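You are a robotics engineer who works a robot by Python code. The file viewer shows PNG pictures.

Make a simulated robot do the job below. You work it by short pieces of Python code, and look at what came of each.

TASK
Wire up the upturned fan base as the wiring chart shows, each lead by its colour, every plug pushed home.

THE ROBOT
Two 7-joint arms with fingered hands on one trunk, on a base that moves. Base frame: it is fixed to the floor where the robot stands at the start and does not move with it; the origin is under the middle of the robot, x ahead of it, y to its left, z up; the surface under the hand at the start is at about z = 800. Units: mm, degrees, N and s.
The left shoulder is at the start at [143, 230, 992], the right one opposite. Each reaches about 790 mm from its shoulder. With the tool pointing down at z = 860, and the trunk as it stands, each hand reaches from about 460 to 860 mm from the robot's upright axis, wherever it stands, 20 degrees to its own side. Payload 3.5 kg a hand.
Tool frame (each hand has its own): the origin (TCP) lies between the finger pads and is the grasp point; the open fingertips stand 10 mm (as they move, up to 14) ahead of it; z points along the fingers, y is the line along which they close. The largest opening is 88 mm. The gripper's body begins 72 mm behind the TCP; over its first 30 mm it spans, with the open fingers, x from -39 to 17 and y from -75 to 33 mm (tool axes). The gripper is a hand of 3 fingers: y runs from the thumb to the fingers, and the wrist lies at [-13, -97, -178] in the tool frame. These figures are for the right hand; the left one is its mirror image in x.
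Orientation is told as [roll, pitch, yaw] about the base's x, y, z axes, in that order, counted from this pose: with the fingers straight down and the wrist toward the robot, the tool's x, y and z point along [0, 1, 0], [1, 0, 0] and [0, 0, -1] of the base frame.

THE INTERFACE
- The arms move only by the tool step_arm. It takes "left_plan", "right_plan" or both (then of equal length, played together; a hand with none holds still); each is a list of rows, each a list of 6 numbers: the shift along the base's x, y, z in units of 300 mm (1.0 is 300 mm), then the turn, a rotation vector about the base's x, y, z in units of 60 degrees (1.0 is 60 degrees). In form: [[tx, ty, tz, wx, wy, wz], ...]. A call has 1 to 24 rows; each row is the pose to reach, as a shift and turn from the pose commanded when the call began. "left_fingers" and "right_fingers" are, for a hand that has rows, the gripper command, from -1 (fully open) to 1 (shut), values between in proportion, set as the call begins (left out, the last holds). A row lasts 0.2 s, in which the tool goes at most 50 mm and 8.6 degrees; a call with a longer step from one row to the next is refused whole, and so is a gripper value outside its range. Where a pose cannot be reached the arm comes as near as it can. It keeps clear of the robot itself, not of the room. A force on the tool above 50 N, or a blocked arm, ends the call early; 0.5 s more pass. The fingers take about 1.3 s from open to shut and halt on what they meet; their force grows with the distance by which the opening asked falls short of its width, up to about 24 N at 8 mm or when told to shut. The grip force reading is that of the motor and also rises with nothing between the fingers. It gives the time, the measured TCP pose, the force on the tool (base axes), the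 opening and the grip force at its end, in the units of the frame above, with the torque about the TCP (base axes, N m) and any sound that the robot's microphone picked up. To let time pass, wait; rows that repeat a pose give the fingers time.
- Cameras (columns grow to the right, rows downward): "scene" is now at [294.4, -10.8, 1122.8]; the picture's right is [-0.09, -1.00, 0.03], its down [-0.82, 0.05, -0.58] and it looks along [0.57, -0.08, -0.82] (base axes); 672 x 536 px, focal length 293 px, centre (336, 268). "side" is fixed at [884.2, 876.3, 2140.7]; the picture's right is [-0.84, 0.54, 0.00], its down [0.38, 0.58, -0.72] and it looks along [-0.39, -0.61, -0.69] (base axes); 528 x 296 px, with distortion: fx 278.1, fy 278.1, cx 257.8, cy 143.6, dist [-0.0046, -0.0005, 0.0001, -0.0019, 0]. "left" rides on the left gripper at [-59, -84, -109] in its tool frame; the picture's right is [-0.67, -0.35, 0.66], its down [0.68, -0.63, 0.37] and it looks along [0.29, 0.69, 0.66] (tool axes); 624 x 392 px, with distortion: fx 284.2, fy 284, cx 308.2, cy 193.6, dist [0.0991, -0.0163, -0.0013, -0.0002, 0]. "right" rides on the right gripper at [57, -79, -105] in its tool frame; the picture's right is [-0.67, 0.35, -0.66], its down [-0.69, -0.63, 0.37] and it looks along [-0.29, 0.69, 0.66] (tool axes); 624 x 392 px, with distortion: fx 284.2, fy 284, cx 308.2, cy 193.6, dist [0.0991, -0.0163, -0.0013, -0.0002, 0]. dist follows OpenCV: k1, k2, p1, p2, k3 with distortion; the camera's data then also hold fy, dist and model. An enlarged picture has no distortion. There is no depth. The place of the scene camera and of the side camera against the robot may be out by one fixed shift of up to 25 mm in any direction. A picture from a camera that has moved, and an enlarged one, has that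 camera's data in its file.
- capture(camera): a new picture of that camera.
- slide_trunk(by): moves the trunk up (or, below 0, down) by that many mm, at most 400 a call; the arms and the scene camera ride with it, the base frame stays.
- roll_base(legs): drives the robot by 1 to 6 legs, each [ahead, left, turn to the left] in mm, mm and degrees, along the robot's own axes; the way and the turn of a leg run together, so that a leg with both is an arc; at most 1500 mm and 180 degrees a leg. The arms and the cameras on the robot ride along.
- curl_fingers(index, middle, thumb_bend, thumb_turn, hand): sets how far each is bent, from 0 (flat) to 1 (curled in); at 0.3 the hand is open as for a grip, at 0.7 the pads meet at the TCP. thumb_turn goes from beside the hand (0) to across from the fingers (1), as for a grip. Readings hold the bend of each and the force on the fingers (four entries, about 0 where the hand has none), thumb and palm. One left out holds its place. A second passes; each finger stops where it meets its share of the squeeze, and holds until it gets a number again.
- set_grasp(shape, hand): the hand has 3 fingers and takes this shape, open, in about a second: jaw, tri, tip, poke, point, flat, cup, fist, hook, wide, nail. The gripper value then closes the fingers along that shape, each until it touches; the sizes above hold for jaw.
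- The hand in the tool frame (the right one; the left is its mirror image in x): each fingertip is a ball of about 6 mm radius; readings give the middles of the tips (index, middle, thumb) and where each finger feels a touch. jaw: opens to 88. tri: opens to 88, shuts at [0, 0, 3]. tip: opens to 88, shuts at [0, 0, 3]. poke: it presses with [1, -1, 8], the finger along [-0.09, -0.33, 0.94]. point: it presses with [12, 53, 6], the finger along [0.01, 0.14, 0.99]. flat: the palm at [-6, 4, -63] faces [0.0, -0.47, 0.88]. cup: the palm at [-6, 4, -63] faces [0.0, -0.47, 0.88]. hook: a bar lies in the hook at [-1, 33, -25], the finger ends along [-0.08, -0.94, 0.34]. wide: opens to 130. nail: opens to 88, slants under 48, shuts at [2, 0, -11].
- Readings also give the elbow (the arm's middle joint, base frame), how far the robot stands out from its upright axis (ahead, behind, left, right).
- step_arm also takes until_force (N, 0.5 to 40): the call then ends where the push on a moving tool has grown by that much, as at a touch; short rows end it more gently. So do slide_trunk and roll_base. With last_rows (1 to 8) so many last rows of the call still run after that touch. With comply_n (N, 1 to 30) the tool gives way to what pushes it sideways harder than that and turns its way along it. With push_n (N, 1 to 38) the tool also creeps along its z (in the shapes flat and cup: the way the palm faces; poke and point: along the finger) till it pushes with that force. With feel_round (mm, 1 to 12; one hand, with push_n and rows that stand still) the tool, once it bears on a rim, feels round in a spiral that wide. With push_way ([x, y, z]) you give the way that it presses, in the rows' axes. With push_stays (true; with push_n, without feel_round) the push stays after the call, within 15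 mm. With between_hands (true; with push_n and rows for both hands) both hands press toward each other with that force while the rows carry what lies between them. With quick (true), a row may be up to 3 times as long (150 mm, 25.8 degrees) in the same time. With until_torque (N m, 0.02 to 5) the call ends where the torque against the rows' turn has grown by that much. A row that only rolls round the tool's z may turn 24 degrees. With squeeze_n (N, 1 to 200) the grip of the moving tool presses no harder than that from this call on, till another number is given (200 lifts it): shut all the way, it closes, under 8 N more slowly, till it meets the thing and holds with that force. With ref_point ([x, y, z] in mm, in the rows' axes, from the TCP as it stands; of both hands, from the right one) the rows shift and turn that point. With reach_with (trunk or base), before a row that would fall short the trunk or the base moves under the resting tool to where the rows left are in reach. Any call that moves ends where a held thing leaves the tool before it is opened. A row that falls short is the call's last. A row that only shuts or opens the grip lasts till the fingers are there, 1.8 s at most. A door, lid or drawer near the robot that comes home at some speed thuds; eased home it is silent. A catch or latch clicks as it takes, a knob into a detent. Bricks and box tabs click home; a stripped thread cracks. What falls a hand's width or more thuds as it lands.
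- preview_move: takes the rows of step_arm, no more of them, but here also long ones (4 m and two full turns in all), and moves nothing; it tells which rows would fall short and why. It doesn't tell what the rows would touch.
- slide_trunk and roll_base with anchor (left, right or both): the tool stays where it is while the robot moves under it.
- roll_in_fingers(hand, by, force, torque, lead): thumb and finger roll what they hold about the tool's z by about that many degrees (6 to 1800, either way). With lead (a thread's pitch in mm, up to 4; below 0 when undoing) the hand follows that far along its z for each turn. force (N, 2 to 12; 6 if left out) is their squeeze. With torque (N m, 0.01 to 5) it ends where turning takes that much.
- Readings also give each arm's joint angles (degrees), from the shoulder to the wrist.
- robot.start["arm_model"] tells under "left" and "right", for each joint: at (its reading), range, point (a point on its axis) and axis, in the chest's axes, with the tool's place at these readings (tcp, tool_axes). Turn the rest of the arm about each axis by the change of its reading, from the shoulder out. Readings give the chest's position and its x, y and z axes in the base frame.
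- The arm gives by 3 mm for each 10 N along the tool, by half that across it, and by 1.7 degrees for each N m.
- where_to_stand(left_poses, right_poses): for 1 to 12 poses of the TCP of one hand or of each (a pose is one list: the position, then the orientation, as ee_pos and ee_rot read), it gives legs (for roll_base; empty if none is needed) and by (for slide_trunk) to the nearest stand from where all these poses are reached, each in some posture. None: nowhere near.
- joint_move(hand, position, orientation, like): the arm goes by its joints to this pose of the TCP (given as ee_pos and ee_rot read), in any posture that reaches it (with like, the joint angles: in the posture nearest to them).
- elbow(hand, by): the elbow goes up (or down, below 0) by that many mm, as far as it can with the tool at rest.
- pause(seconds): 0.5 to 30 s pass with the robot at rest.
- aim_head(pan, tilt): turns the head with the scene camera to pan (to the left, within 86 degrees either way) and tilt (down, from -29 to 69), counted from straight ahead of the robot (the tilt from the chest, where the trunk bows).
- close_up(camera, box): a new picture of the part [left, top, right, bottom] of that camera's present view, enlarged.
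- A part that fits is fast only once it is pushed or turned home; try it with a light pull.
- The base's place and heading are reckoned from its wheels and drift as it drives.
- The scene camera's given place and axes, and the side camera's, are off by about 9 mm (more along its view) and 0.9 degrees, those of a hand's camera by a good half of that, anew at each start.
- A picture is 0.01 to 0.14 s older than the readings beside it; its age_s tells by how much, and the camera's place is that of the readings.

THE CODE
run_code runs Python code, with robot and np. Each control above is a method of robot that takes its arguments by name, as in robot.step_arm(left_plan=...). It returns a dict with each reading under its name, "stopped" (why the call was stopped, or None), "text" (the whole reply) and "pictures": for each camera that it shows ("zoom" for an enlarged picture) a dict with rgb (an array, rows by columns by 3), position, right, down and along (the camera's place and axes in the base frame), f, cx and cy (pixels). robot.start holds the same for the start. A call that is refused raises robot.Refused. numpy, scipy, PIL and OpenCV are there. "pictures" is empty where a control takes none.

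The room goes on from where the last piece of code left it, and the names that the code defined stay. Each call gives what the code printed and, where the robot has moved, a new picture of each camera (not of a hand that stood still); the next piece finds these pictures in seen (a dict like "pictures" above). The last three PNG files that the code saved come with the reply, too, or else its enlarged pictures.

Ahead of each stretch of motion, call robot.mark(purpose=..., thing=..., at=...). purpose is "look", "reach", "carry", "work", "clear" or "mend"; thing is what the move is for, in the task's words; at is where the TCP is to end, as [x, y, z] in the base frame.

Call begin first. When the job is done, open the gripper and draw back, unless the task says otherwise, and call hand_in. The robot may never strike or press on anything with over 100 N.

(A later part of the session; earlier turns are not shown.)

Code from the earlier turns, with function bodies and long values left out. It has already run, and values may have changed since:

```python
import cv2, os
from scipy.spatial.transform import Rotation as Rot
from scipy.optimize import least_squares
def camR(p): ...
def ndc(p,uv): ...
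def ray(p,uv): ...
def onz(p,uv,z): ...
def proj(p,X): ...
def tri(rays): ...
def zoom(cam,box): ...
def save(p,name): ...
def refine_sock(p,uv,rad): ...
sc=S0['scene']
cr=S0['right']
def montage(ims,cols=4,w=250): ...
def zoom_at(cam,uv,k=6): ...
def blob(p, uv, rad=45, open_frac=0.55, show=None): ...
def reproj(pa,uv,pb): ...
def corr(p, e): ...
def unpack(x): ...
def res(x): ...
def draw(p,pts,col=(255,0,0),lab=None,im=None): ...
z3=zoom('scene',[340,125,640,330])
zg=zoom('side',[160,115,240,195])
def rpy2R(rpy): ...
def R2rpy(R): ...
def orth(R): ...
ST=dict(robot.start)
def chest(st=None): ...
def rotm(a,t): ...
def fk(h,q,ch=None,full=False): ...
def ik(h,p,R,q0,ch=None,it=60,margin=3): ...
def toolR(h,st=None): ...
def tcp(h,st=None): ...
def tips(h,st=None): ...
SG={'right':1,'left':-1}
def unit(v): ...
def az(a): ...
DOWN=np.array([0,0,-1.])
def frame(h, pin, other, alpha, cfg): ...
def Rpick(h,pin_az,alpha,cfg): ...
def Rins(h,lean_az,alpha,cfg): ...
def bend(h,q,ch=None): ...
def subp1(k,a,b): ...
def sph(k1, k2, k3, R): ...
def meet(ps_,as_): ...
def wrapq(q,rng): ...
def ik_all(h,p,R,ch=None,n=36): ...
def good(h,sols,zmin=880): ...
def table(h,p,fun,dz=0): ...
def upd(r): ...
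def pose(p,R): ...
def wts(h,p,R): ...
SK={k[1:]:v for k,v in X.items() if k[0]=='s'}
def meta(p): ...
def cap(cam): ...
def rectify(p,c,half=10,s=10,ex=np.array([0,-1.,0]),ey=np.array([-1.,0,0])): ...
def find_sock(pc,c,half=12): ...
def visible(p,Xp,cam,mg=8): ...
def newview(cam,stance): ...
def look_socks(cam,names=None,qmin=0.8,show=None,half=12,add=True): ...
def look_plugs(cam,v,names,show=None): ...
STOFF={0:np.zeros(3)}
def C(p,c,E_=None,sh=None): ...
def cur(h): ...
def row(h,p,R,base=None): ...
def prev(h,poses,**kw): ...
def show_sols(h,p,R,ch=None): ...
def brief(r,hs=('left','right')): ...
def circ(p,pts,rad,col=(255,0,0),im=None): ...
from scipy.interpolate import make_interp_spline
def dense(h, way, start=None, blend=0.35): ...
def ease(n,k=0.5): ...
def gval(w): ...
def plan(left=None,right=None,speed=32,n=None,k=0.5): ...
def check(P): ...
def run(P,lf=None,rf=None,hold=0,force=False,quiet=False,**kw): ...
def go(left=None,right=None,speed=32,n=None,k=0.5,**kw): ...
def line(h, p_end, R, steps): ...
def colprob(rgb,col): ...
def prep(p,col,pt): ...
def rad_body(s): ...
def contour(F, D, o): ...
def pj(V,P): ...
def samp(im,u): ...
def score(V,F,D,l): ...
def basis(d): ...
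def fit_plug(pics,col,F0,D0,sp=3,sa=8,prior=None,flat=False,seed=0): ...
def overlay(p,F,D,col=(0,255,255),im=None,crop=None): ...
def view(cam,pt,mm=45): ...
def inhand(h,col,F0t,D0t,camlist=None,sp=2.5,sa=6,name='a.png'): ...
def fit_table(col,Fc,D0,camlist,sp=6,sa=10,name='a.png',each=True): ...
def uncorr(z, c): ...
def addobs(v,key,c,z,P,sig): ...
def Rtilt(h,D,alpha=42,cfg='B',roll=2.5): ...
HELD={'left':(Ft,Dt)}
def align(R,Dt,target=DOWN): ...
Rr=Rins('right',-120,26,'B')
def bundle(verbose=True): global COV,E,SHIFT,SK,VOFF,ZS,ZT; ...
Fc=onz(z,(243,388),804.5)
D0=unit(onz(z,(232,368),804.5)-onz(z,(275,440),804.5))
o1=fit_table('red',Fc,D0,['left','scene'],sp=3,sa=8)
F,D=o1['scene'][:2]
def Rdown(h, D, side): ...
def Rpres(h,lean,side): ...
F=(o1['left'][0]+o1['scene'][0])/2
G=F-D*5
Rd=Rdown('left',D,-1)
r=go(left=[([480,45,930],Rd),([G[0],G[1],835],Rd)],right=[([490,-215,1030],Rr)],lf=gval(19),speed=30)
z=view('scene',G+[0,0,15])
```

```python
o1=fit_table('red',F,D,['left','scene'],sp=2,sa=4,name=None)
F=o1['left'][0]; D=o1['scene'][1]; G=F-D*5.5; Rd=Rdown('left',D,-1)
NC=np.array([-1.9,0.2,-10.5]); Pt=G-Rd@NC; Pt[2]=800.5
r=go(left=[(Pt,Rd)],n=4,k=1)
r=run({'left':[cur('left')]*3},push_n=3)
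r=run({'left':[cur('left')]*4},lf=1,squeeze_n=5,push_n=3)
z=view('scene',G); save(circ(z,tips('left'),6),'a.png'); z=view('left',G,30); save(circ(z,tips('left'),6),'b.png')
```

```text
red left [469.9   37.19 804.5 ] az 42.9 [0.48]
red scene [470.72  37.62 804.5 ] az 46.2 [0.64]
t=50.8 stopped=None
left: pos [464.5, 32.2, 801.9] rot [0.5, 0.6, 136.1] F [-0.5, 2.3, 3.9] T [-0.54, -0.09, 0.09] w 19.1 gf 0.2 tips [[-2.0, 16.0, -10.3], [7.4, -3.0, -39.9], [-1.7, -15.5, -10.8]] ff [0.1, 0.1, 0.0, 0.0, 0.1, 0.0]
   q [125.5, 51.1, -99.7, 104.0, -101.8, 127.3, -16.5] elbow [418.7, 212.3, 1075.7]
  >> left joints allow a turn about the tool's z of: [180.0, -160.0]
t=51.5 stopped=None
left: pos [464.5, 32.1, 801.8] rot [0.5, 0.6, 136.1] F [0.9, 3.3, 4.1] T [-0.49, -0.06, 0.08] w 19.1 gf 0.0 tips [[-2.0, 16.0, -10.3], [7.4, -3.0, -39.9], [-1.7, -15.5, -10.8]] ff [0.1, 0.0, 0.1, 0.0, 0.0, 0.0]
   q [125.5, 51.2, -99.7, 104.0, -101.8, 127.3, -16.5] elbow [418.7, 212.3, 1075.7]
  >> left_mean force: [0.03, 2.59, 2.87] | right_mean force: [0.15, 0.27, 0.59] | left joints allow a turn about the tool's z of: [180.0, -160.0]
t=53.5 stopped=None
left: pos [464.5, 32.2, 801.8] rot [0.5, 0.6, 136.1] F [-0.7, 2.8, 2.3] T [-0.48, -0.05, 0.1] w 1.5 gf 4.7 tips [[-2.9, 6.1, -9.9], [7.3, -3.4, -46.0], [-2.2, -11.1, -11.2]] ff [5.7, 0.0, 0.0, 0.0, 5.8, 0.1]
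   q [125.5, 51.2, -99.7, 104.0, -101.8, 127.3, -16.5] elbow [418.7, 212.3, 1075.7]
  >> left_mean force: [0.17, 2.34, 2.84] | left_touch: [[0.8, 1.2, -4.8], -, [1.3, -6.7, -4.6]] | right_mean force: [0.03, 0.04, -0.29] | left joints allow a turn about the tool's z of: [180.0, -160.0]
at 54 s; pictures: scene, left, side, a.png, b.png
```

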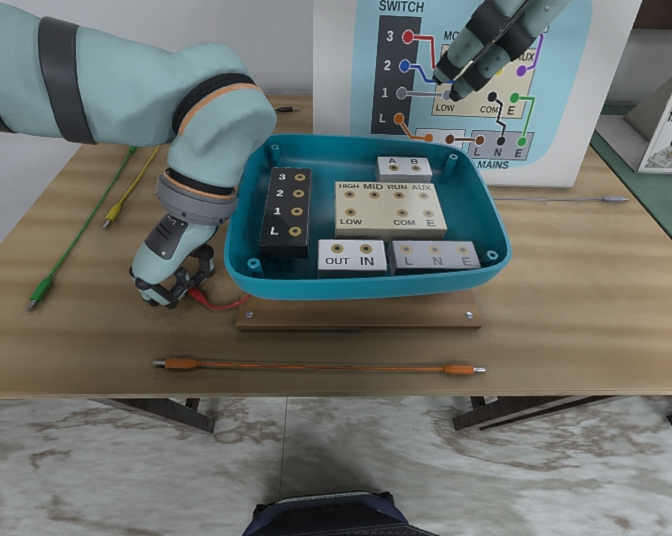

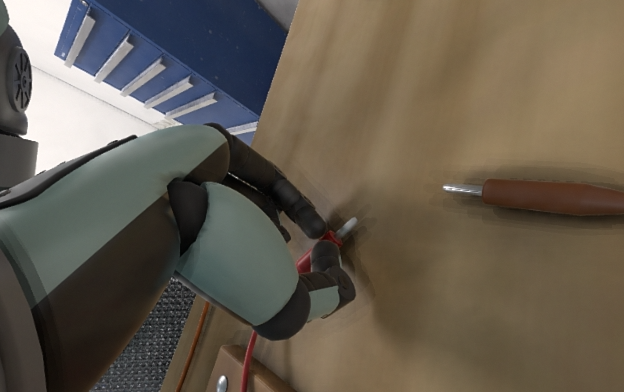

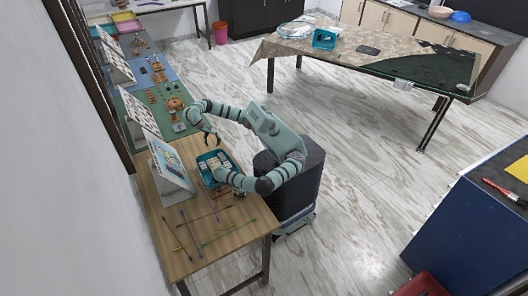

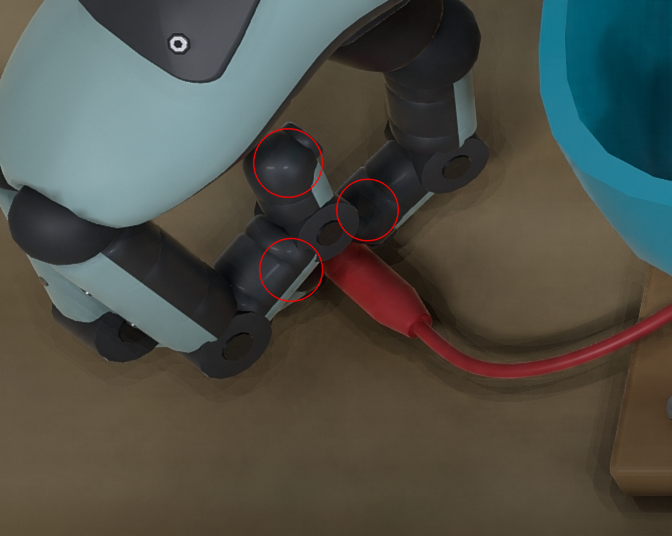

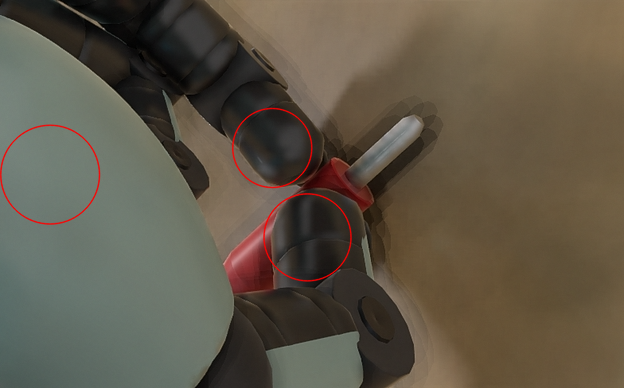

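```python
from scipy.spatial import cKDTree
from matplotlib.path import Path as MPath
```

```text
Traceback (most recent call last):
  File "code48", line 3, in <module>
    from matplotlib.path import Path as MPath
ModuleNotFoundError: No module named 'matplotlib'
at 54 s; pictures: none, as the robot has not moved
```

```python
from scipy.spatial import cKDTree
rimpts=np.array([onz(C(z3,'scene'),u,910)[:2]-STOFF[0][:2] for u in [(24,100),(32,78),(60,68),(200,69),(350,79),(450,95),(490,112),(560,203),(628,298),(641,330),(620,358),(560,370),(400,381),(250,386),(130,386),(80,372),(50,325),(33,220)]])
def sup(x,t):
    cx,cy,a,b,n,ph=x; u=np.c_[a*np.sign(np.cos(t))*np.abs(np.cos(t))**(2/n),b*np.sign(np.sin(t))*np.abs(np.sin(t))**(2/n)]
    c,s=np.cos(ph),np.sin(ph); return u@np.array([[c,s],[-s,c]])+[cx,cy]
def supr(x,P):
    cx,cy,a,b,n,ph=x; c,s=np.cos(ph),np.sin(ph); u=(P-[cx,cy])@np.array([[c,-s],[s,c]]); k=(np.abs(u[:,0]/a)**n+np.abs(u[:,1]/b)**n)**(1/n)
    return (k-1)*np.linalg.norm(u,axis=1)/np.maximum(k,1e-6)
s=least_squares(lambda x:supr(x,rimpts),[505,-170,100,125,5,-0.06]); TUB=s.x; print(TUB,s.fun)
ring=np.c_[sup(TUB,np.linspace(0,2*np.pi,400)),np.full(400,910)]
cTL=tri([ray(C(cr,'right'),(315,68)),ray(C(zg,'side'),(115,221))])[0]; cBL=onz(C(zg,'side'),(250,294),802); cBR=onz(C(sc,'scene'),(634,189),802); print(cTL,cBL,cBR)
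cTR=cTL+cBR-cBL
g=np.linspace(0,1,60); CHART=np.array([cBL+a*(cTL-cBL)+b*(cBR-cBL) for a in g for b in np.linspace(0,1,90)]+[cBL+a*(cTL-cBL)+[b*(1-a)*250,b*(1-a)*-15,0] for a in g for b in np.linspace(0,1,30)])
TCH=cKDTree(CHART)
WALL=np.vstack([ring-[0,0,dz] for dz in(0,8,16,24,32,40,48)]); TW=cKDTree(WALL)
def spheres(h,q_el=None):
    W=np.array([13,-97,-178.]); a=np.array([0,.6,.8])
    L=[(W,52,'wrist'),(W+a*35,42,'wrist')]+[(W+a*t+26*(np.cos(u)*np.array([1,0,0])+np.sin(u)*np.array([0,-.8,.6])),11,'ring') for t in(58,72) for u in np.arange(12)*np.pi/6]
    L+=[((10,-35,-98),24,'palm'),((6,-10,-85),20,'palm'),((12,15,-78),14,'palm'),((-6,15,-78),14,'palm'),((-8,-35,-62),17,'thumb'),((-4,-40,-42),13,'thumb'),((-59,-84,-105),21,'cam'),((-35,-80,-120),10,'cam'),((-4,32,-50),9,'finger'),((12,30,-50),9,'finger')]
    P=np.array([l[0] for l in L],float); P[:,0]*=-SG[h]; return P,np.array([l[1] for l in L],float),[l[2] for l in L]
SPH={h:spheres(h) for h in('left','right')}
PLUGGED={}
def clear(h,p,R,verbose=False):
    P,rad,nm=SPH[h]; Pw=np.array(p)+P@R.T; out={}
    out['table']=np.where(Pw[:,0]>330,Pw[:,2]-800-rad,999); out['rim']=TW.query(Pw)[0]-rad; out['chart']=TCH.query(Pw)[0]-rad
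    out['blocks']=np.where(supr(TUB,Pw[:,:2])<0,Pw[:,2]-900-rad,999)
    if PLUGGED: out['plugs']=cKDTree(np.array([SK[k]+[0,0,zz] for k in PLUGGED for zz in(5,15,25,32)])).query(Pw)[0]-rad-4.5
    k=min(out,key=lambda k:out[k].min()); return round(float(out[k].min()),1),k,nm[int(out[k].argmin())]
def clearP(P): return {h:min(clear(h,*w) for w in v) for h,v in P.items()}
print(clear('left',*cur('left')))
for t in(6,9,12): 
    R=Rot.from_rotvec(np.cross([0,0,1],D)*np.radians(t)).as_matrix()@Rd; print(t,clear('left',G+[0,0,2.5]-R@NC,R))
p=C(cap('scene'),'scene'); im=draw(p,ring[::8]); im=draw(p,[cBL,cBR,cTL],(255,255,0),im=im); save(im,'a.png')
p=C(cap('right'),'right'); save(draw(p,ring[::6]),'b.png')
```

```text
[ 505.03 -164.9   103.09  125.76    6.44   -0.04] [-1.68  3.37  5.77  1.96 -6.94 -6.08  4.76  2.63  0.83 -0.9  -4.45 -4.28  0.09  1.78  4.17  3.54 -2.1  -2.37]
[ 812.6  -130.57 1065.35] [ 666.33 -120.35  802.  ] [ 631.75 -543.26  802.  ]
(-3.8, 'rim', 'ring')
6 (-2.4, 'rim', 'ring')
9 (3.0, 'rim', 'ring')
12 (6.3, 'rim', 'wrist')
at 54 s; pictures: a.png, b.png
```

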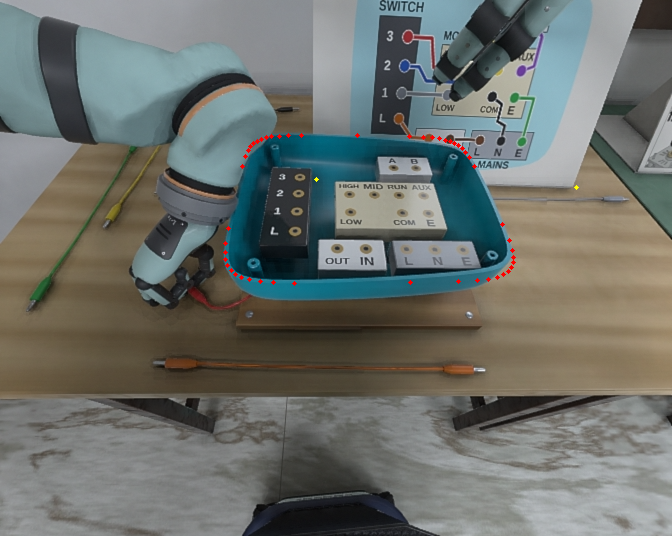

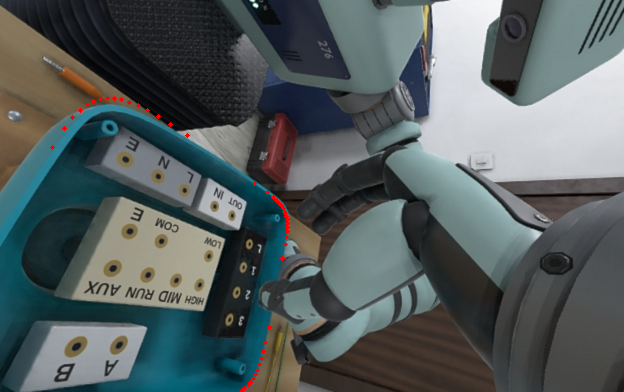

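```python
poly=np.vstack([rimpts,rimpts[:1]]); sl=np.r_[0,np.cumsum(np.linalg.norm(np.diff(poly,axis=0),axis=1))]
ring=np.c_[make_interp_spline(sl,poly,k=3,bc_type='periodic')(np.linspace(0,sl[-1],300)),np.full(300,910)]
WALL=np.vstack([ring-[0,0,dz] for dz in range(0,49,4)]); TW=cKDTree(WALL)
print(clear('left',*cur('left')))
Rd2=Rot.from_rotvec(np.cross([0,0,1],D)*np.radians(11)).as_matrix()@Rd
G=F-D*6.0
Pt=G+[0,0,3.5]-Rd2@NC; print(Pt,clear('left',Pt-[0,0,1],Rd2))
p0,R0_=cur('left')
r=run({'left':[(p0+[0,0.5,1],R0_)]*1+plan(left=[(Pt+[0,0,3],Rd2),(Pt,Rd2)],n=4)['left']},lf=gval(18))
r=run({'left':[cur('left')]*3},push_n=3,push_way=[0,0,-1])
z=view('left',G,30); save(circ(z,tips('left'),6),'a.png'); print(tips('left'))
```

```text
(-4.7, 'rim', 'ring')
[463.21  29.93 798.06] (5.2, 'rim', 'ring')
t=55.0 stopped=None
left: pos [463.4, 29.8, 797.0] rot [10.4, -0.4, 136.3] F [-0.3, -0.2, 0.4] T [-0.03, -0.02, -0.03] w 18.5 gf 0.1 tips [[-1.4, 14.3, -9.8], [6.8, -2.5, -40.1], [-2.5, -16.2, -11.8]] ff [0.1, 0.0, 0.0, 0.1, 0.0, 0.0]
   q [123.0, 52.3, -99.1, 99.9, -97.3, 127.6, -25.1] elbow [419.1, 219.4, 1062.4]
  >> left joints allow a turn about the tool's z of: [180.0, -160.0]
t=55.7 stopped=None
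left: pos [464.1, 29.2, 795.5] rot [10.4, -0.4, 136.3] F [-0.3, 0.7, 1.6] T [-0.01, 0.0, 0.01] w 19.4 gf 0.1 tips [[-1.7, 14.8, -11.3], [8.5, -3.2, -39.8], [-2.5, -16.2, -11.8]] ff [2.3, 0.0, 0.1, 0.1, 0.1, 0.0]
   q [122.8, 52.2, -99.2, 99.8, -97.4, 127.4, -25.1] elbow [417.8, 221.7, 1061.5]
  >> left_mean force: [-0.1, -0.06, 1.18] | left_touch: [[-5.5, 12.3, -5.2], -, -] | right_mean force: [0.1, 0.0, 0.35] | left joints allow a turn about the tool's z of: [180.0, -160.0]
[[456.02  42.06 806.41]
 [465.81  25.94 836.16]
 [479.04  21.27 806.54]]
at 56 s; pictures: scene, left, side, a.png
```

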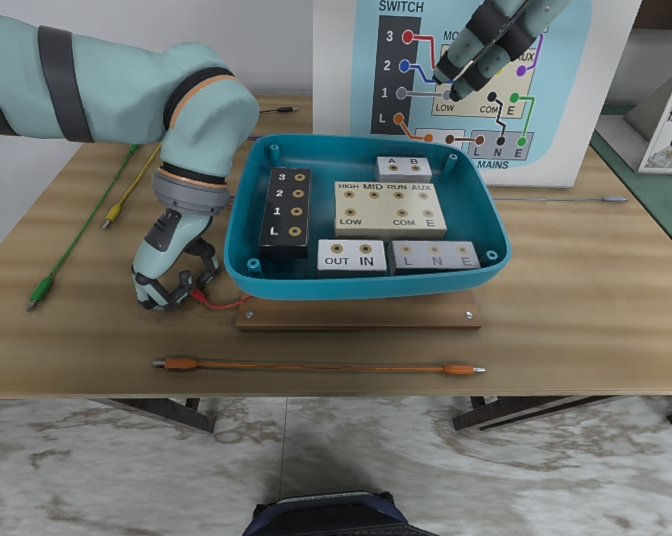

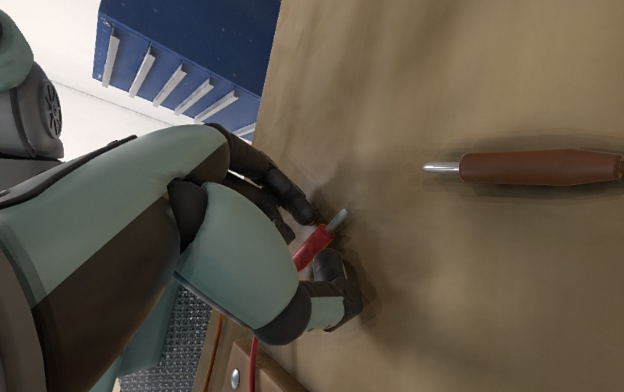

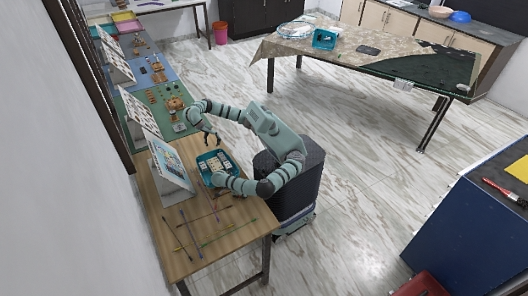

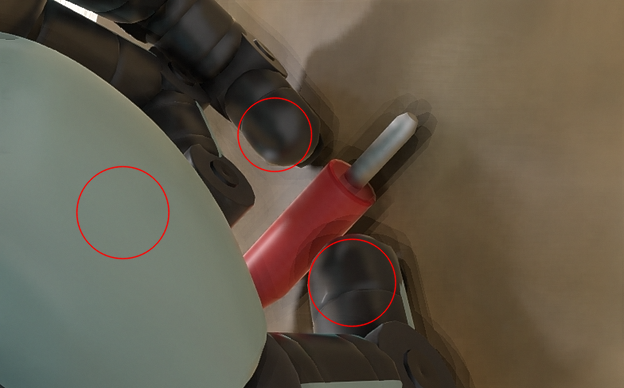

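```python
r=run({'left':[cur('left')]*4},lf=1,squeeze_n=6,push_n=4,push_way=[0,0,-1])
z=view('left',G,30); save(circ(z,tips('left'),6),'a.png'); print(tips('left'))
robot.mark(purpose='carry',thing='red lead',at=[520,30,1220])
p0,R0_=cur('left')
r=run({'left':[(p0+[0,y,s],R0_) for s,y in[(4,0),(11,1),(19,3),(27,5),(33,6)]]})
Dt=toolR('left').T@D; Ft=np.array([-2,0,-8.5])+Dt*6
Ft,Dt=inhand('left','red',Ft,Dt,name='b.png'); print('axis passes',Ft-Dt*6)
```

```text
t=57.5 stopped=None
left: pos [463.6, 29.1, 795.3] rot [10.4, -0.4, 136.3] F [-1.2, -0.3, 4.5] T [0.07, 0.0, 0.01] w 5.7 gf 6.0 tips [[-2.8, 6.7, -10.7], [6.9, -2.8, -46.0], [-2.0, -9.9, -12.2]] ff [8.5, 0.0, 0.0, 0.0, 4.8, 0.0]
   q [122.8, 52.3, -99.1, 100.0, -97.4, 127.4, -25.0] elbow [417.8, 221.7, 1061.5]
  >> left_mean force: [-0.76, -0.09, 3.19] | left_touch: [[-4.8, 5.3, -7.9], -, [-1.6, -6.2, -10.7]] | right_mean force: [-0.12, 0.09, -0.01] | left joints allow a turn about the tool's z of: [180.0, -160.0]
[[462.04  37.07 805.37]
 [466.91  28.04 841.77]
 [473.7   25.22 806.87]]
t=58.8 stopped=None
left: pos [463.0, 35.1, 827.7] rot [10.5, -0.4, 136.3] F [-0.3, -0.6, -0.2] T [0.01, 0.03, 0.01] w 5.1 gf 2.4 tips [[-2.6, 7.7, -9.4], [6.9, -2.8, -46.0], [-2.6, -9.6, -11.0]] ff [2.7, 0.0, 0.0, 0.0, 2.7, 0.0]
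   q [127.0, 54.5, -99.7, 100.6, -96.8, 131.2, -28.2] elbow [406.3, 228.9, 1081.9]
  >> left_touch: [[-3.6, 3.3, -10.4], -, [-2.2, -4.7, -11.3]] | left joints allow a turn about the tool's z of: [180.0, -160.0]
in hand: front [-9.16 -0.7  -9.37] dir [-0.99  0.04 -0.13] alpha -97.5 q [0.48, 0.45] | world tip [480.22  52.78 834.51] dir [ 0.66  0.75 -0.05]
axis passes [-3.21 -0.92 -8.59]
at 59 s; pictures: scene, left, side, a.png, b.png
```

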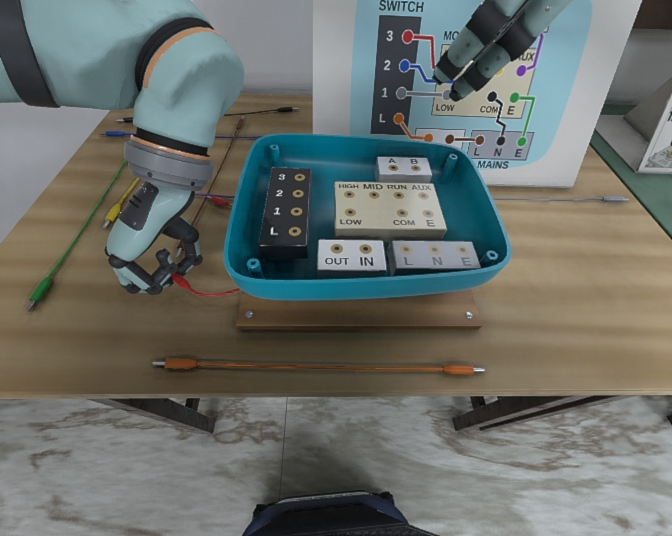

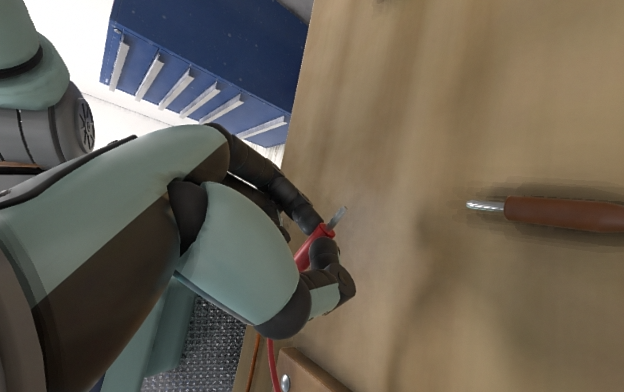

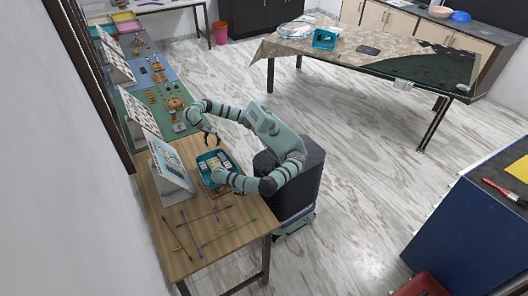

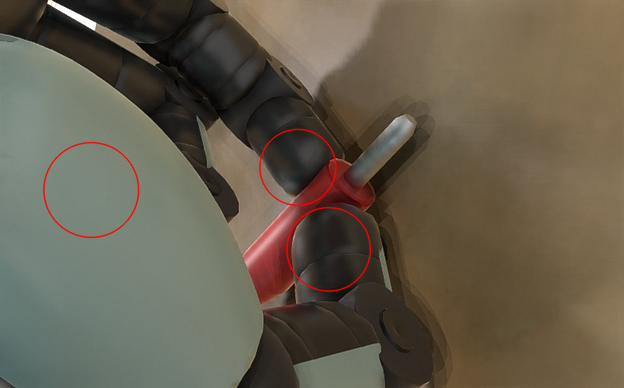

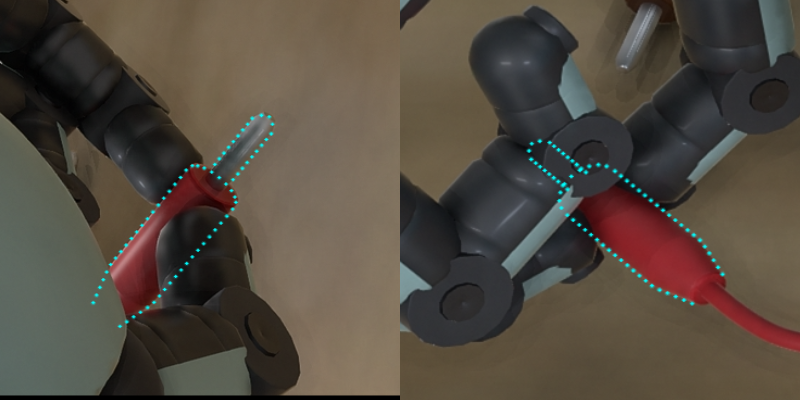

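```python
p0,R0_=cur('left')
r=run({'left':[(p0+[0,y,s],R0_) for s,y in[(2,1),(4,2),(6,3),(8,4),(10,5)]]},lf=1,squeeze_n=7.5)
Ft,Dt=inhand('left','red',Ft,Dt,name='b.png'); print('axis passes',Ft-Dt*6)
```

```text
t=60.3 stopped=None
left: pos [463.6, 41.2, 837.5] rot [10.5, -0.4, 136.3] F [1.0, -1.3, 0.0] T [0.01, -0.03, -0.05] w 4.8 gf 3.9 tips [[-2.6, 7.7, -9.4], [6.9, -2.8, -46.0], [-0.8, -10.2, -11.0]] ff [2.4, 0.1, 0.0, 0.1, 2.3, 0.1]
   q [128.6, 55.5, -100.3, 100.6, -97.0, 132.8, -30.1] elbow [405.8, 230.2, 1088.7]
  >> left_touch: [[-3.1, 3.0, -9.9], -, [-1.5, -4.7, -10.4]] | left joints allow a turn about the tool's z of: [180.0, -160.0]
in hand: front [-5.81 -0.9  -7.99] dir [-1.    0.03 -0.06] alpha -93.5 q [0.43, 0.46] | world tip [478.56  56.03 842.59] dir [ 0.67  0.74 -0.12]
axis passes [ 0.18 -1.05 -7.62]
at 60 s; pictures: scene, left, side, b.png
```

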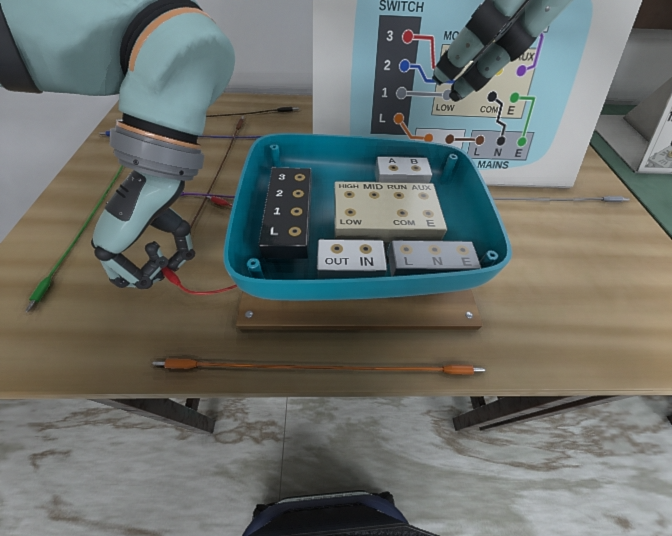

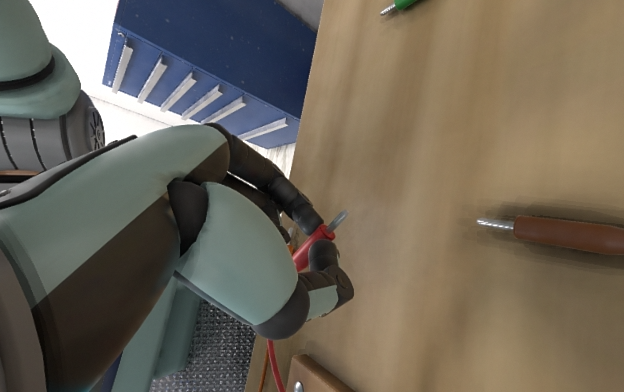

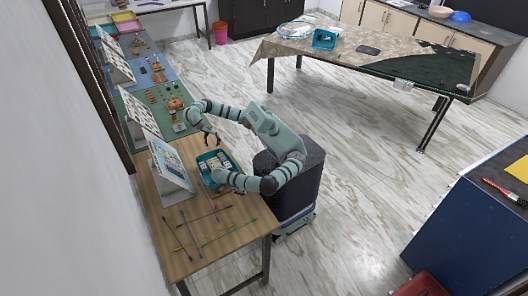

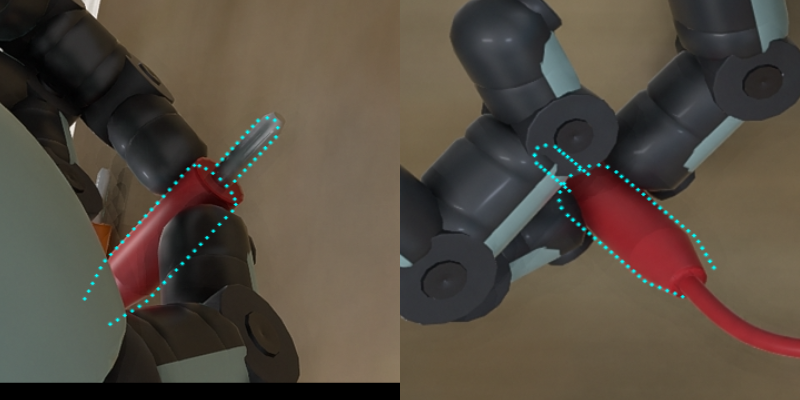

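```python
p0,R0_=cur('left')
r=run({'left':[(p0+[x,y,s],R0_) for s,y,x in[(2,1,1),(4,2,2),(6,3,4),(8,4,6),(10,5,8)]]},lf=1,squeeze_n=12)
z=view('left',tcp('left'),30); save(circ(z,tips('left'),6),'a.png')
```

```text
t=61.7 stopped=None
left: pos [472.7, 45.0, 847.1] rot [10.4, -0.4, 136.4] F [0.9, 0.5, -0.4] T [0.0, -0.01, 0.0] w 4.4 gf 5.8 tips [[-3.1, 7.0, -11.2], [7.4, -2.5, -47.7], [-2.1, -9.7, -12.5]] ff [3.9, 0.1, 0.0, 0.1, 3.8, 0.1]
   q [130.5, 55.6, -102.0, 98.5, -97.7, 134.9, -34.1] elbow [402.7, 231.3, 1096.7]
  >> left_touch: [[-3.0, 3.0, -10.2], -, [-2.3, -5.4, -10.2]] | left joints allow a turn about the tool's z of: [180.0, -170.0]
at 62 s; pictures: scene, left, side, a.png
```

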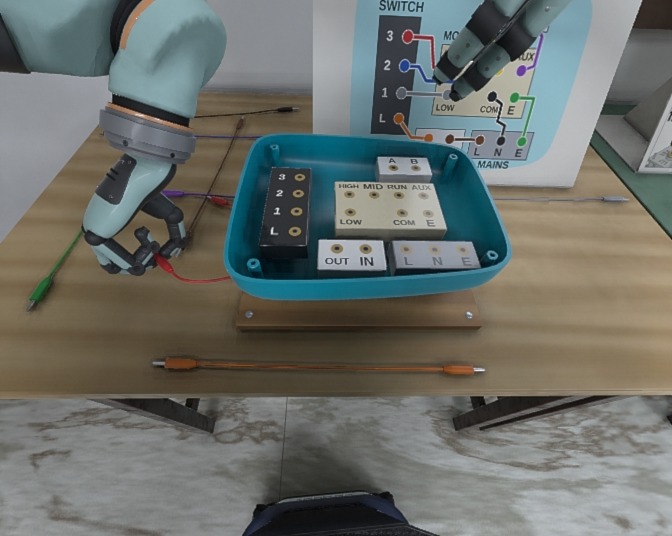

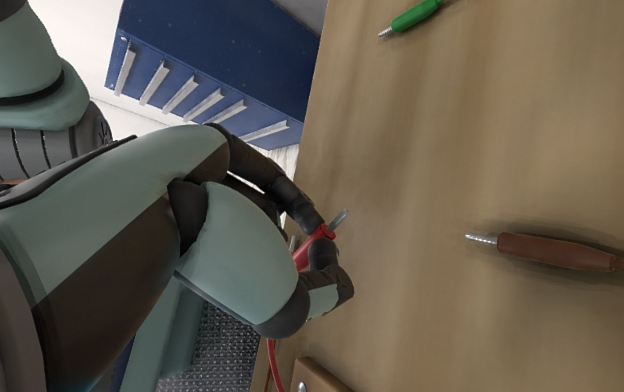

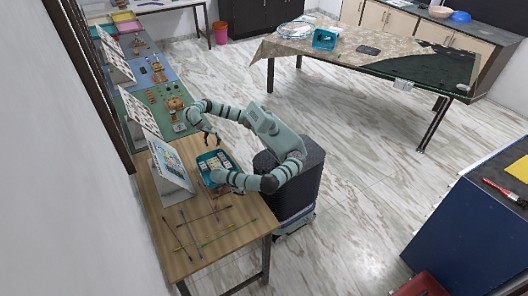

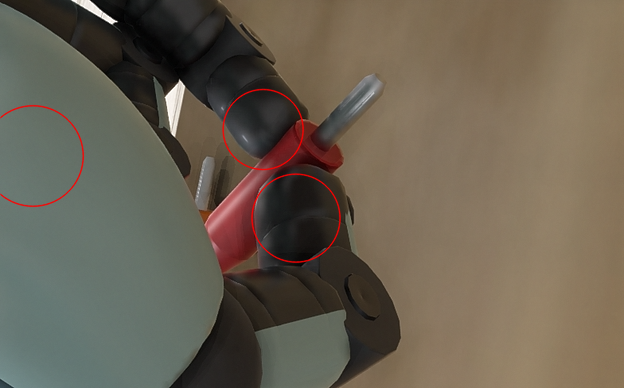

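```python
Dt=unit([-1,0.03,-0.11]); Ft=np.array([-8.3,-1.0,-10.0]); HELD['left']=(Ft,Dt)
Rpr=align(Rins('left',95,96,'B'),Dt)
p0,R0_=cur('left')
def mix(Ra,Rb,t): return Rot.from_rotvec(Rot.from_matrix(Rb@Ra.T).as_rotvec()*t).as_matrix()@Ra
P=plan(left=[([500,75,900],mix(R0_,Rpr,0.35)),([525,85,990],Rpr),([535,62,1180],Rpr)],n=24,k=0.6)
print(check(P),clearP(P))
r=run(P)
```

```text
every row is in reach {'left': (54.4, 'rim', 'ring')}
t=67.7 stopped=None
left: pos [534.3, 61.4, 1179.9] rot [96.1, 1.7, -175.3] F [1.0, 0.0, -0.3] T [0.0, -0.01, 0.01] w 2.4 gf 5.3 tips [[-2.8, 5.8, -10.8], [6.2, -1.7, -48.2], [-1.9, -10.2, -10.2]] ff [4.9, 0.0, 0.1, 0.0, 4.9, 0.0]
   q [124.4, 75.5, -81.3, 67.2, -21.8, 124.7, -31.6] elbow [347.1, 315.6, 1089.7]
  >> left_touch: [[-2.5, 2.7, -8.8], -, [-1.1, -4.5, -7.0]] | left joints allow a turn about the tool's z of: [180.0, -160.0]
at 68 s; pictures: scene, left, side
```

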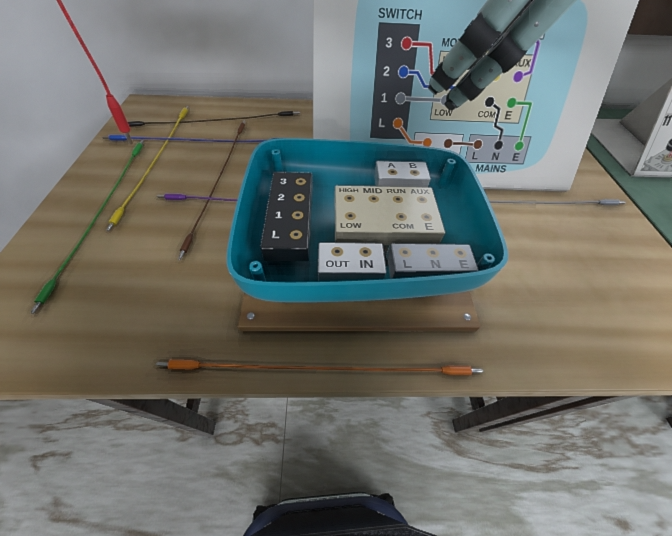

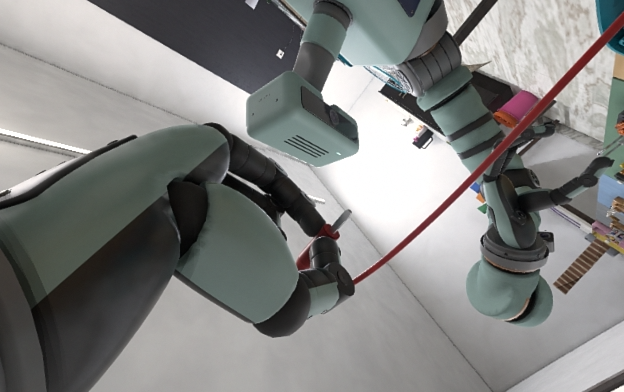

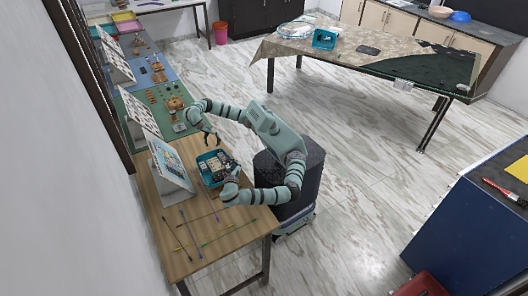

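```python
def colblob(p,col,roi=None):
    cp=colprob(p['rgb'],col); m=(cp>0.5).astype(np.uint8)
    if roi is not None: mm=np.zeros_like(m); mm[roi[1]:roi[3],roi[0]:roi[2]]=1; m*=mm
    dt=cv2.distanceTransform(m,cv2.DIST_L2,5); 
    if dt.max()<1: return None
    w=np.maximum(dt-0.7*dt.max(),0); ys,xs=np.mgrid[:m.shape[0],:m.shape[1]]; return np.array([(xs*w).sum(),(ys*w).sum()])/w.sum()
for i in range(10):
    r=robot.capture(camera='scene'); print(r.get('time_s'),r['text'][:40].replace('\n',' '),colblob(r['pictures']['scene'],'red',[0,0,300,300]))
save(zoom('side',[200,150,270,220]),'a.png'); save(cap('right'),'b.png')
z=zoom('left',[260,170,400,290]); save(circ(C(z,'left'),tips('left'),6),'c.png')
```

```text
None taken [123.5  112.96]
None taken [123.55 113.15]
None taken [123.63 113.2 ]
None taken [123.6  113.14]
None taken [123.52 113.02]
None taken [123.54 113.04]
None taken [123.6  113.17]
None taken [123.4  112.69]
None taken [123.52 113.02]
None taken [123.48 113.02]
at 69 s; pictures: a.png, b.png, c.png
```

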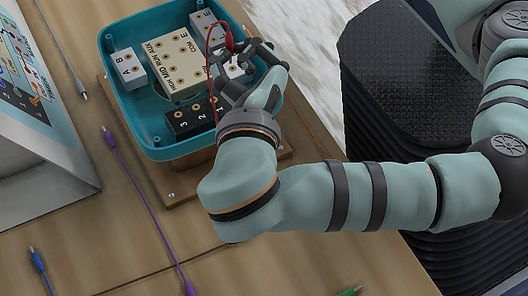

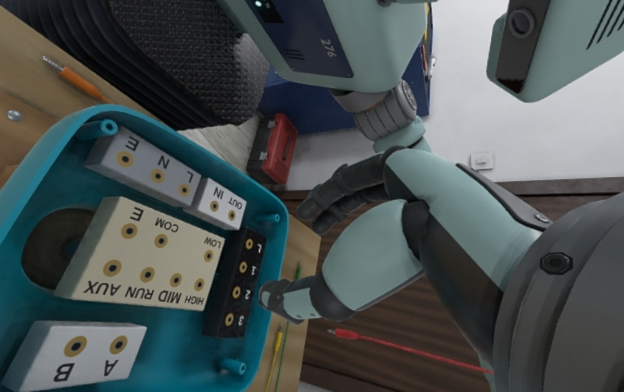

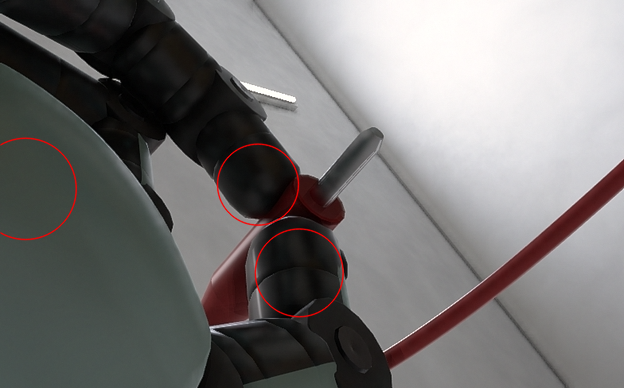

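```python
ps_,pr_=C(cap('scene'),'scene'),C(cap('right'),'right')
c0,e=tri([ray(ps_,(119,114)),ray(pr_,(347,334))]); print(c0,e)
def fit_free(col,F0,D0,camlist,sp=3,sa=8,name='a.png',mm=35,prior=None):
    zs_=[z for z in(view(c,F0,mm) for c in camlist) if z is not None]
    F,D,q=fit_plug(zs_,col,np.array(F0,float),D0,sp,sa,prior=prior)
    if name: save(np.hstack([overlay(z,F,D,crop=30) for z in zs_]),name)
    print(col,'front',F,'dir',D,'tilt %.1f'%np.degrees(np.arccos(-D[2])),q); return F,D
Fh,Dh=fit_free('red',c0+DOWN*14,DOWN,['scene','right'])
Ft,Dt=inhand('left','red',Ft+[0,0,1],unit(Dt+[0,0,-0.2]),['left','side'],sa=12,name='b.png'); print('axis passes',Ft-Dt*5)
```

```text
[552.4   53.63 972.51] [np.float64(0.649083383437425), np.float64(0.6490833834375377)]
red front [552.89  50.49 959.46] dir [ 0.04  0.1  -0.99] tilt 6.4 [1.01, 1.03]
in hand: front [-6.65  3.18 -2.91] dir [-0.97  0.17  0.19] alpha -78.7 q [0.23, 0.49] | world tip [ 529.54   59.06 1159.65] dir [-0.12 -0.31 -0.95]
axis passes [-1.82  2.34 -3.87]
at 69 s; pictures: a.png, b.png
```

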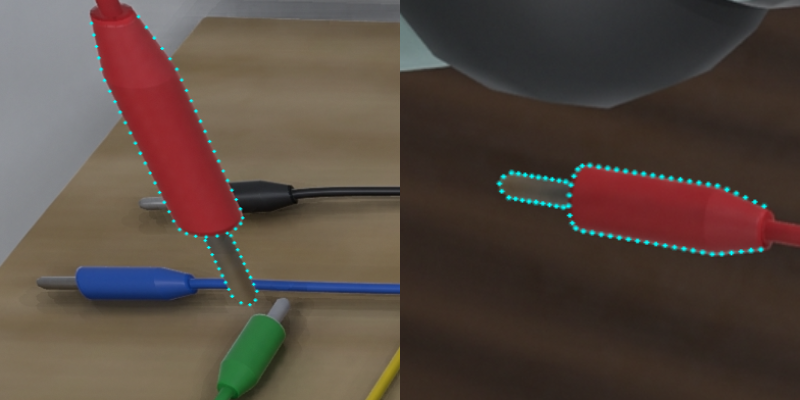

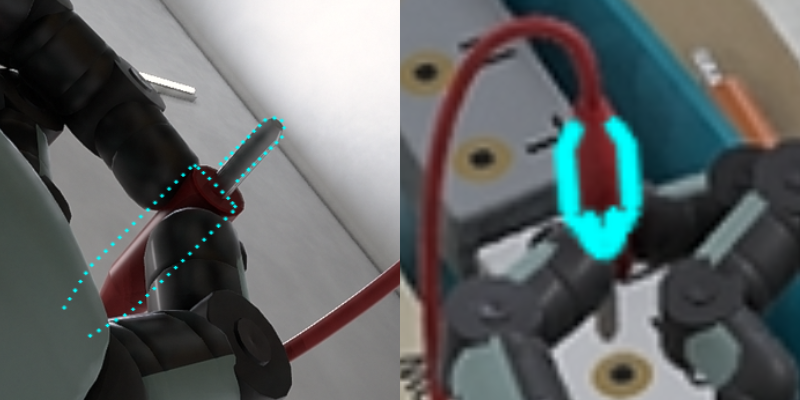

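```python
def Rgrip(h,D,lean,alpha,cfg):
    o=-az(lean); o=unit(o-D*(o@D)); return frame(h,unit(D),o,alpha,cfg)
JC=np.array([-1.0,0.8,2.8])
Gh=Fh-Dh*17; Rg=Rgrip('right',Dh,-120,26,'B'); Pg=Gh-Rg@JC
robot.mark(purpose='reach',thing='red lead',at=[float(v) for v in Pg])
P=plan(right=[(Pg+az(-120)*70+[0,0,20],Rg),(Pg,Rg)],k=0.9); print(check(P),clearP(P))
r=run(P,rf=gval(30)); brief(r,['left'])
Fh2,Dh2=fit_free('red',Fh,Dh,['scene','right'],sp=2,sa=4)
p,R=cur('right'); print('in tool',R.T@(Fh2-Dh2*17-p),R.T@Dh2)
z=view('scene',Gh); save(circ(z,tips('right'),6),'b.png'); z=view('right',Gh,30); save(circ(z,tips('right'),6),'c.png')
```

```text
every row is in reach {'right': (98.2, 'rim', 'thumb')}
t=71.9 stopped=None
right: pos [552.8, 45.9, 978.2] rot [-32.0, -1.0, 150.0] F [-1.0, 0.3, -0.6] T [0.0, -0.01, -0.01] w 28.9 gf 0.1 tips [[4.8, 21.1, 3.7], [-9.1, 20.2, 3.0], [0.4, -21.7, 2.8]] ff [0.0, 0.0, 0.0, 0.0, 0.0, 0.0]
   q [123.5, 24.9, -63.9, 58.0, -74.0, 90.6, 54.9] elbow [436.1, -304.4, 1056.1]
  >> left_touch: [[-2.3, 3.3, -7.4], -, [0.0, -5.5, -7.1]] | right joints allow a turn about the tool's z of: [60.0, -30.0]
t=71.9 stopped=None
left: pos [534.4, 63.7, 1179.2] rot [96.2, 1.6, -175.3] F [0.5, -0.7, 0.4] T [-0.02, 0.01, -0.03] w 2.4 gf 5.2 tips [[-2.8, 5.8, -10.8], [6.2, -1.7, -48.2], [-1.9, -10.2, -10.2]] ff [4.9, 0.1, 0.0, 0.0, 4.9, 0.0]
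   q [124.4, 75.6, -81.3, 67.5, -21.7, 124.5, -31.5] elbow [347.1, 315.6, 1089.7]
  >> left_touch: [[-2.3, 3.3, -7.4], -, [0.0, -5.5, -7.1]] | right joints allow a turn about the tool's z of: [60.0, -30.0]
red front [554.64  50.11 959.34] dir [ 0.06  0.1  -0.99] tilt 6.5 [0.9, 0.88]
in tool [-1.2   0.5   3.08] [ 0.43 -0.02  0.9 ]
at 72 s; pictures: scene, right, side, a.png, b.png, c.png
```

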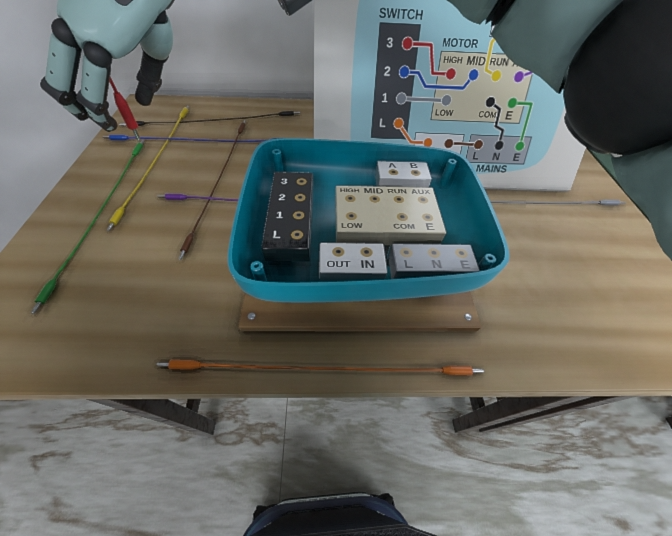

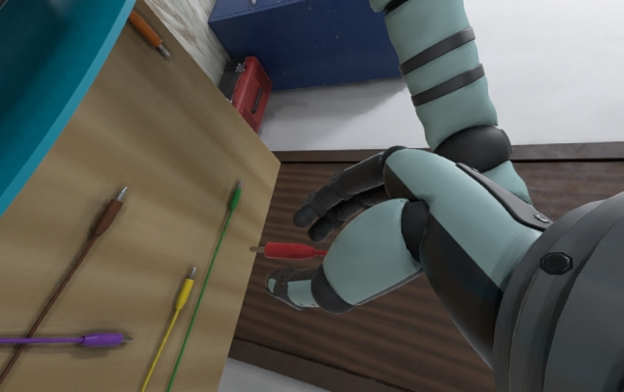

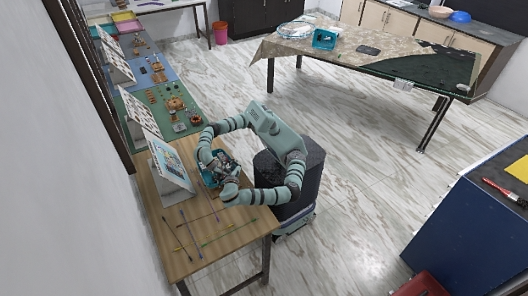

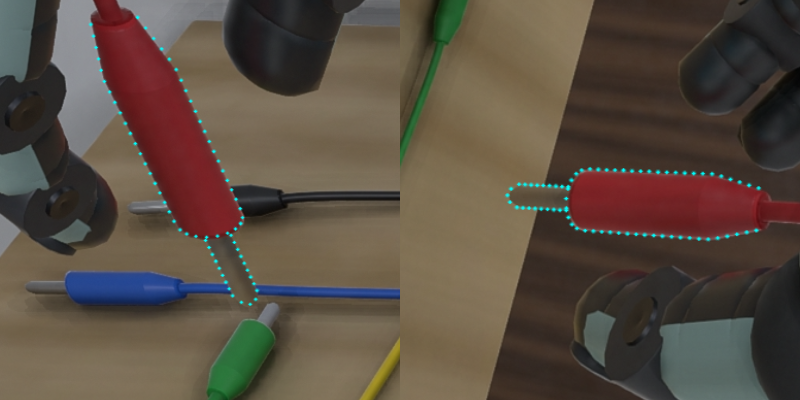

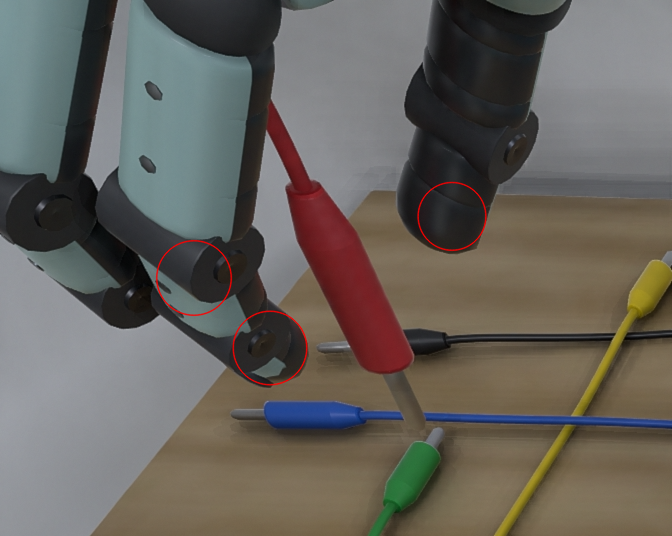

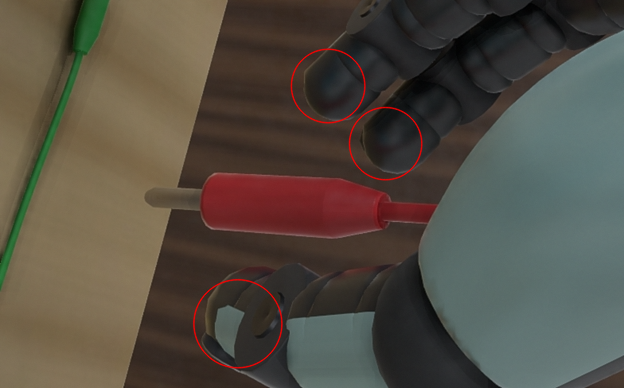

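```python
r=run({'right':[cur('right')]*2},rf=1,squeeze_n=12); brief(r,['left'])
p,R=cur('right'); FtR,DtR=inhand('right','red',R.T@(Fh2-p),R.T@Dh2,sp=2,sa=8); print('axis passes',FtR-DtR*17)
z=view('right',Gh,30); save(circ(z,tips('right'),5),'c.png')
```

```text
t=73.6 stopped=None
right: pos [552.8, 45.7, 978.3] rot [-32.0, -1.0, 150.0] F [0.0, 0.0, 0.1] T [0.01, 0.0, 0.02] w 2.1 gf 8.3 tips [[4.9, -0.5, 1.7], [-10.0, 8.5, 4.1], [-0.3, -5.3, 0.7]] ff [0.1, 5.7, 0.0, 0.1, 6.2, 0.0]
   q [123.5, 24.9, -63.9, 58.0, -74.0, 90.7, 54.9] elbow [436.1, -304.4, 1056.1]
  >> left_mean force: [0.15, 0.1, 0.02] | left_touch: [[-3.4, 2.2, -8.5], -, [-1.3, -5.2, -7.3]] | right_mean force: [0.1, 0.1, 0.03] | right_touch: [-, [-7.3, 5.8, 3.1], [-0.2, -0.4, 2.2]] | right joints allow a turn about the tool's z of: [60.0, -30.0]
t=73.6 stopped=None
left: pos [534.4, 63.7, 1179.2] rot [96.2, 1.6, -175.3] F [-0.4, 0.6, -0.6] T [0.0, -0.01, 0.0] w 2.4 gf 5.3 tips [[-2.8, 5.8, -10.8], [6.2, -1.7, -48.2], [-1.9, -10.2, -10.2]] ff [4.9, 0.0, 0.0, 0.0, 4.9, 0.1]
   q [124.4, 75.6, -81.3, 67.5, -21.7, 124.5, -31.5] elbow [347.1, 315.6, 1089.7]
  >> left_mean force: [0.15, 0.1, 0.02] | left_touch: [[-3.4, 2.2, -8.5], -, [-1.3, -5.2, -7.3]] | right_mean force: [0.1, 0.1, 0.03] | right_touch: [-, [-7.3, 5.8, 3.1], [-0.2, -0.4, 2.2]] | right joints allow a turn about the tool's z of: [60.0, -30.0]
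in hand: front [-1.68  0.53 20.62] dir [ 0.16 -0.15  0.98] alpha 9.4 q [0.43, 0.41] | world tip [562.57  60.47 948.9 ] dir [ 0.31  0.26 -0.91]
axis passes [-4.41  3.1   4.04]
at 74 s; pictures: scene, right, side, a.png, c.png
```

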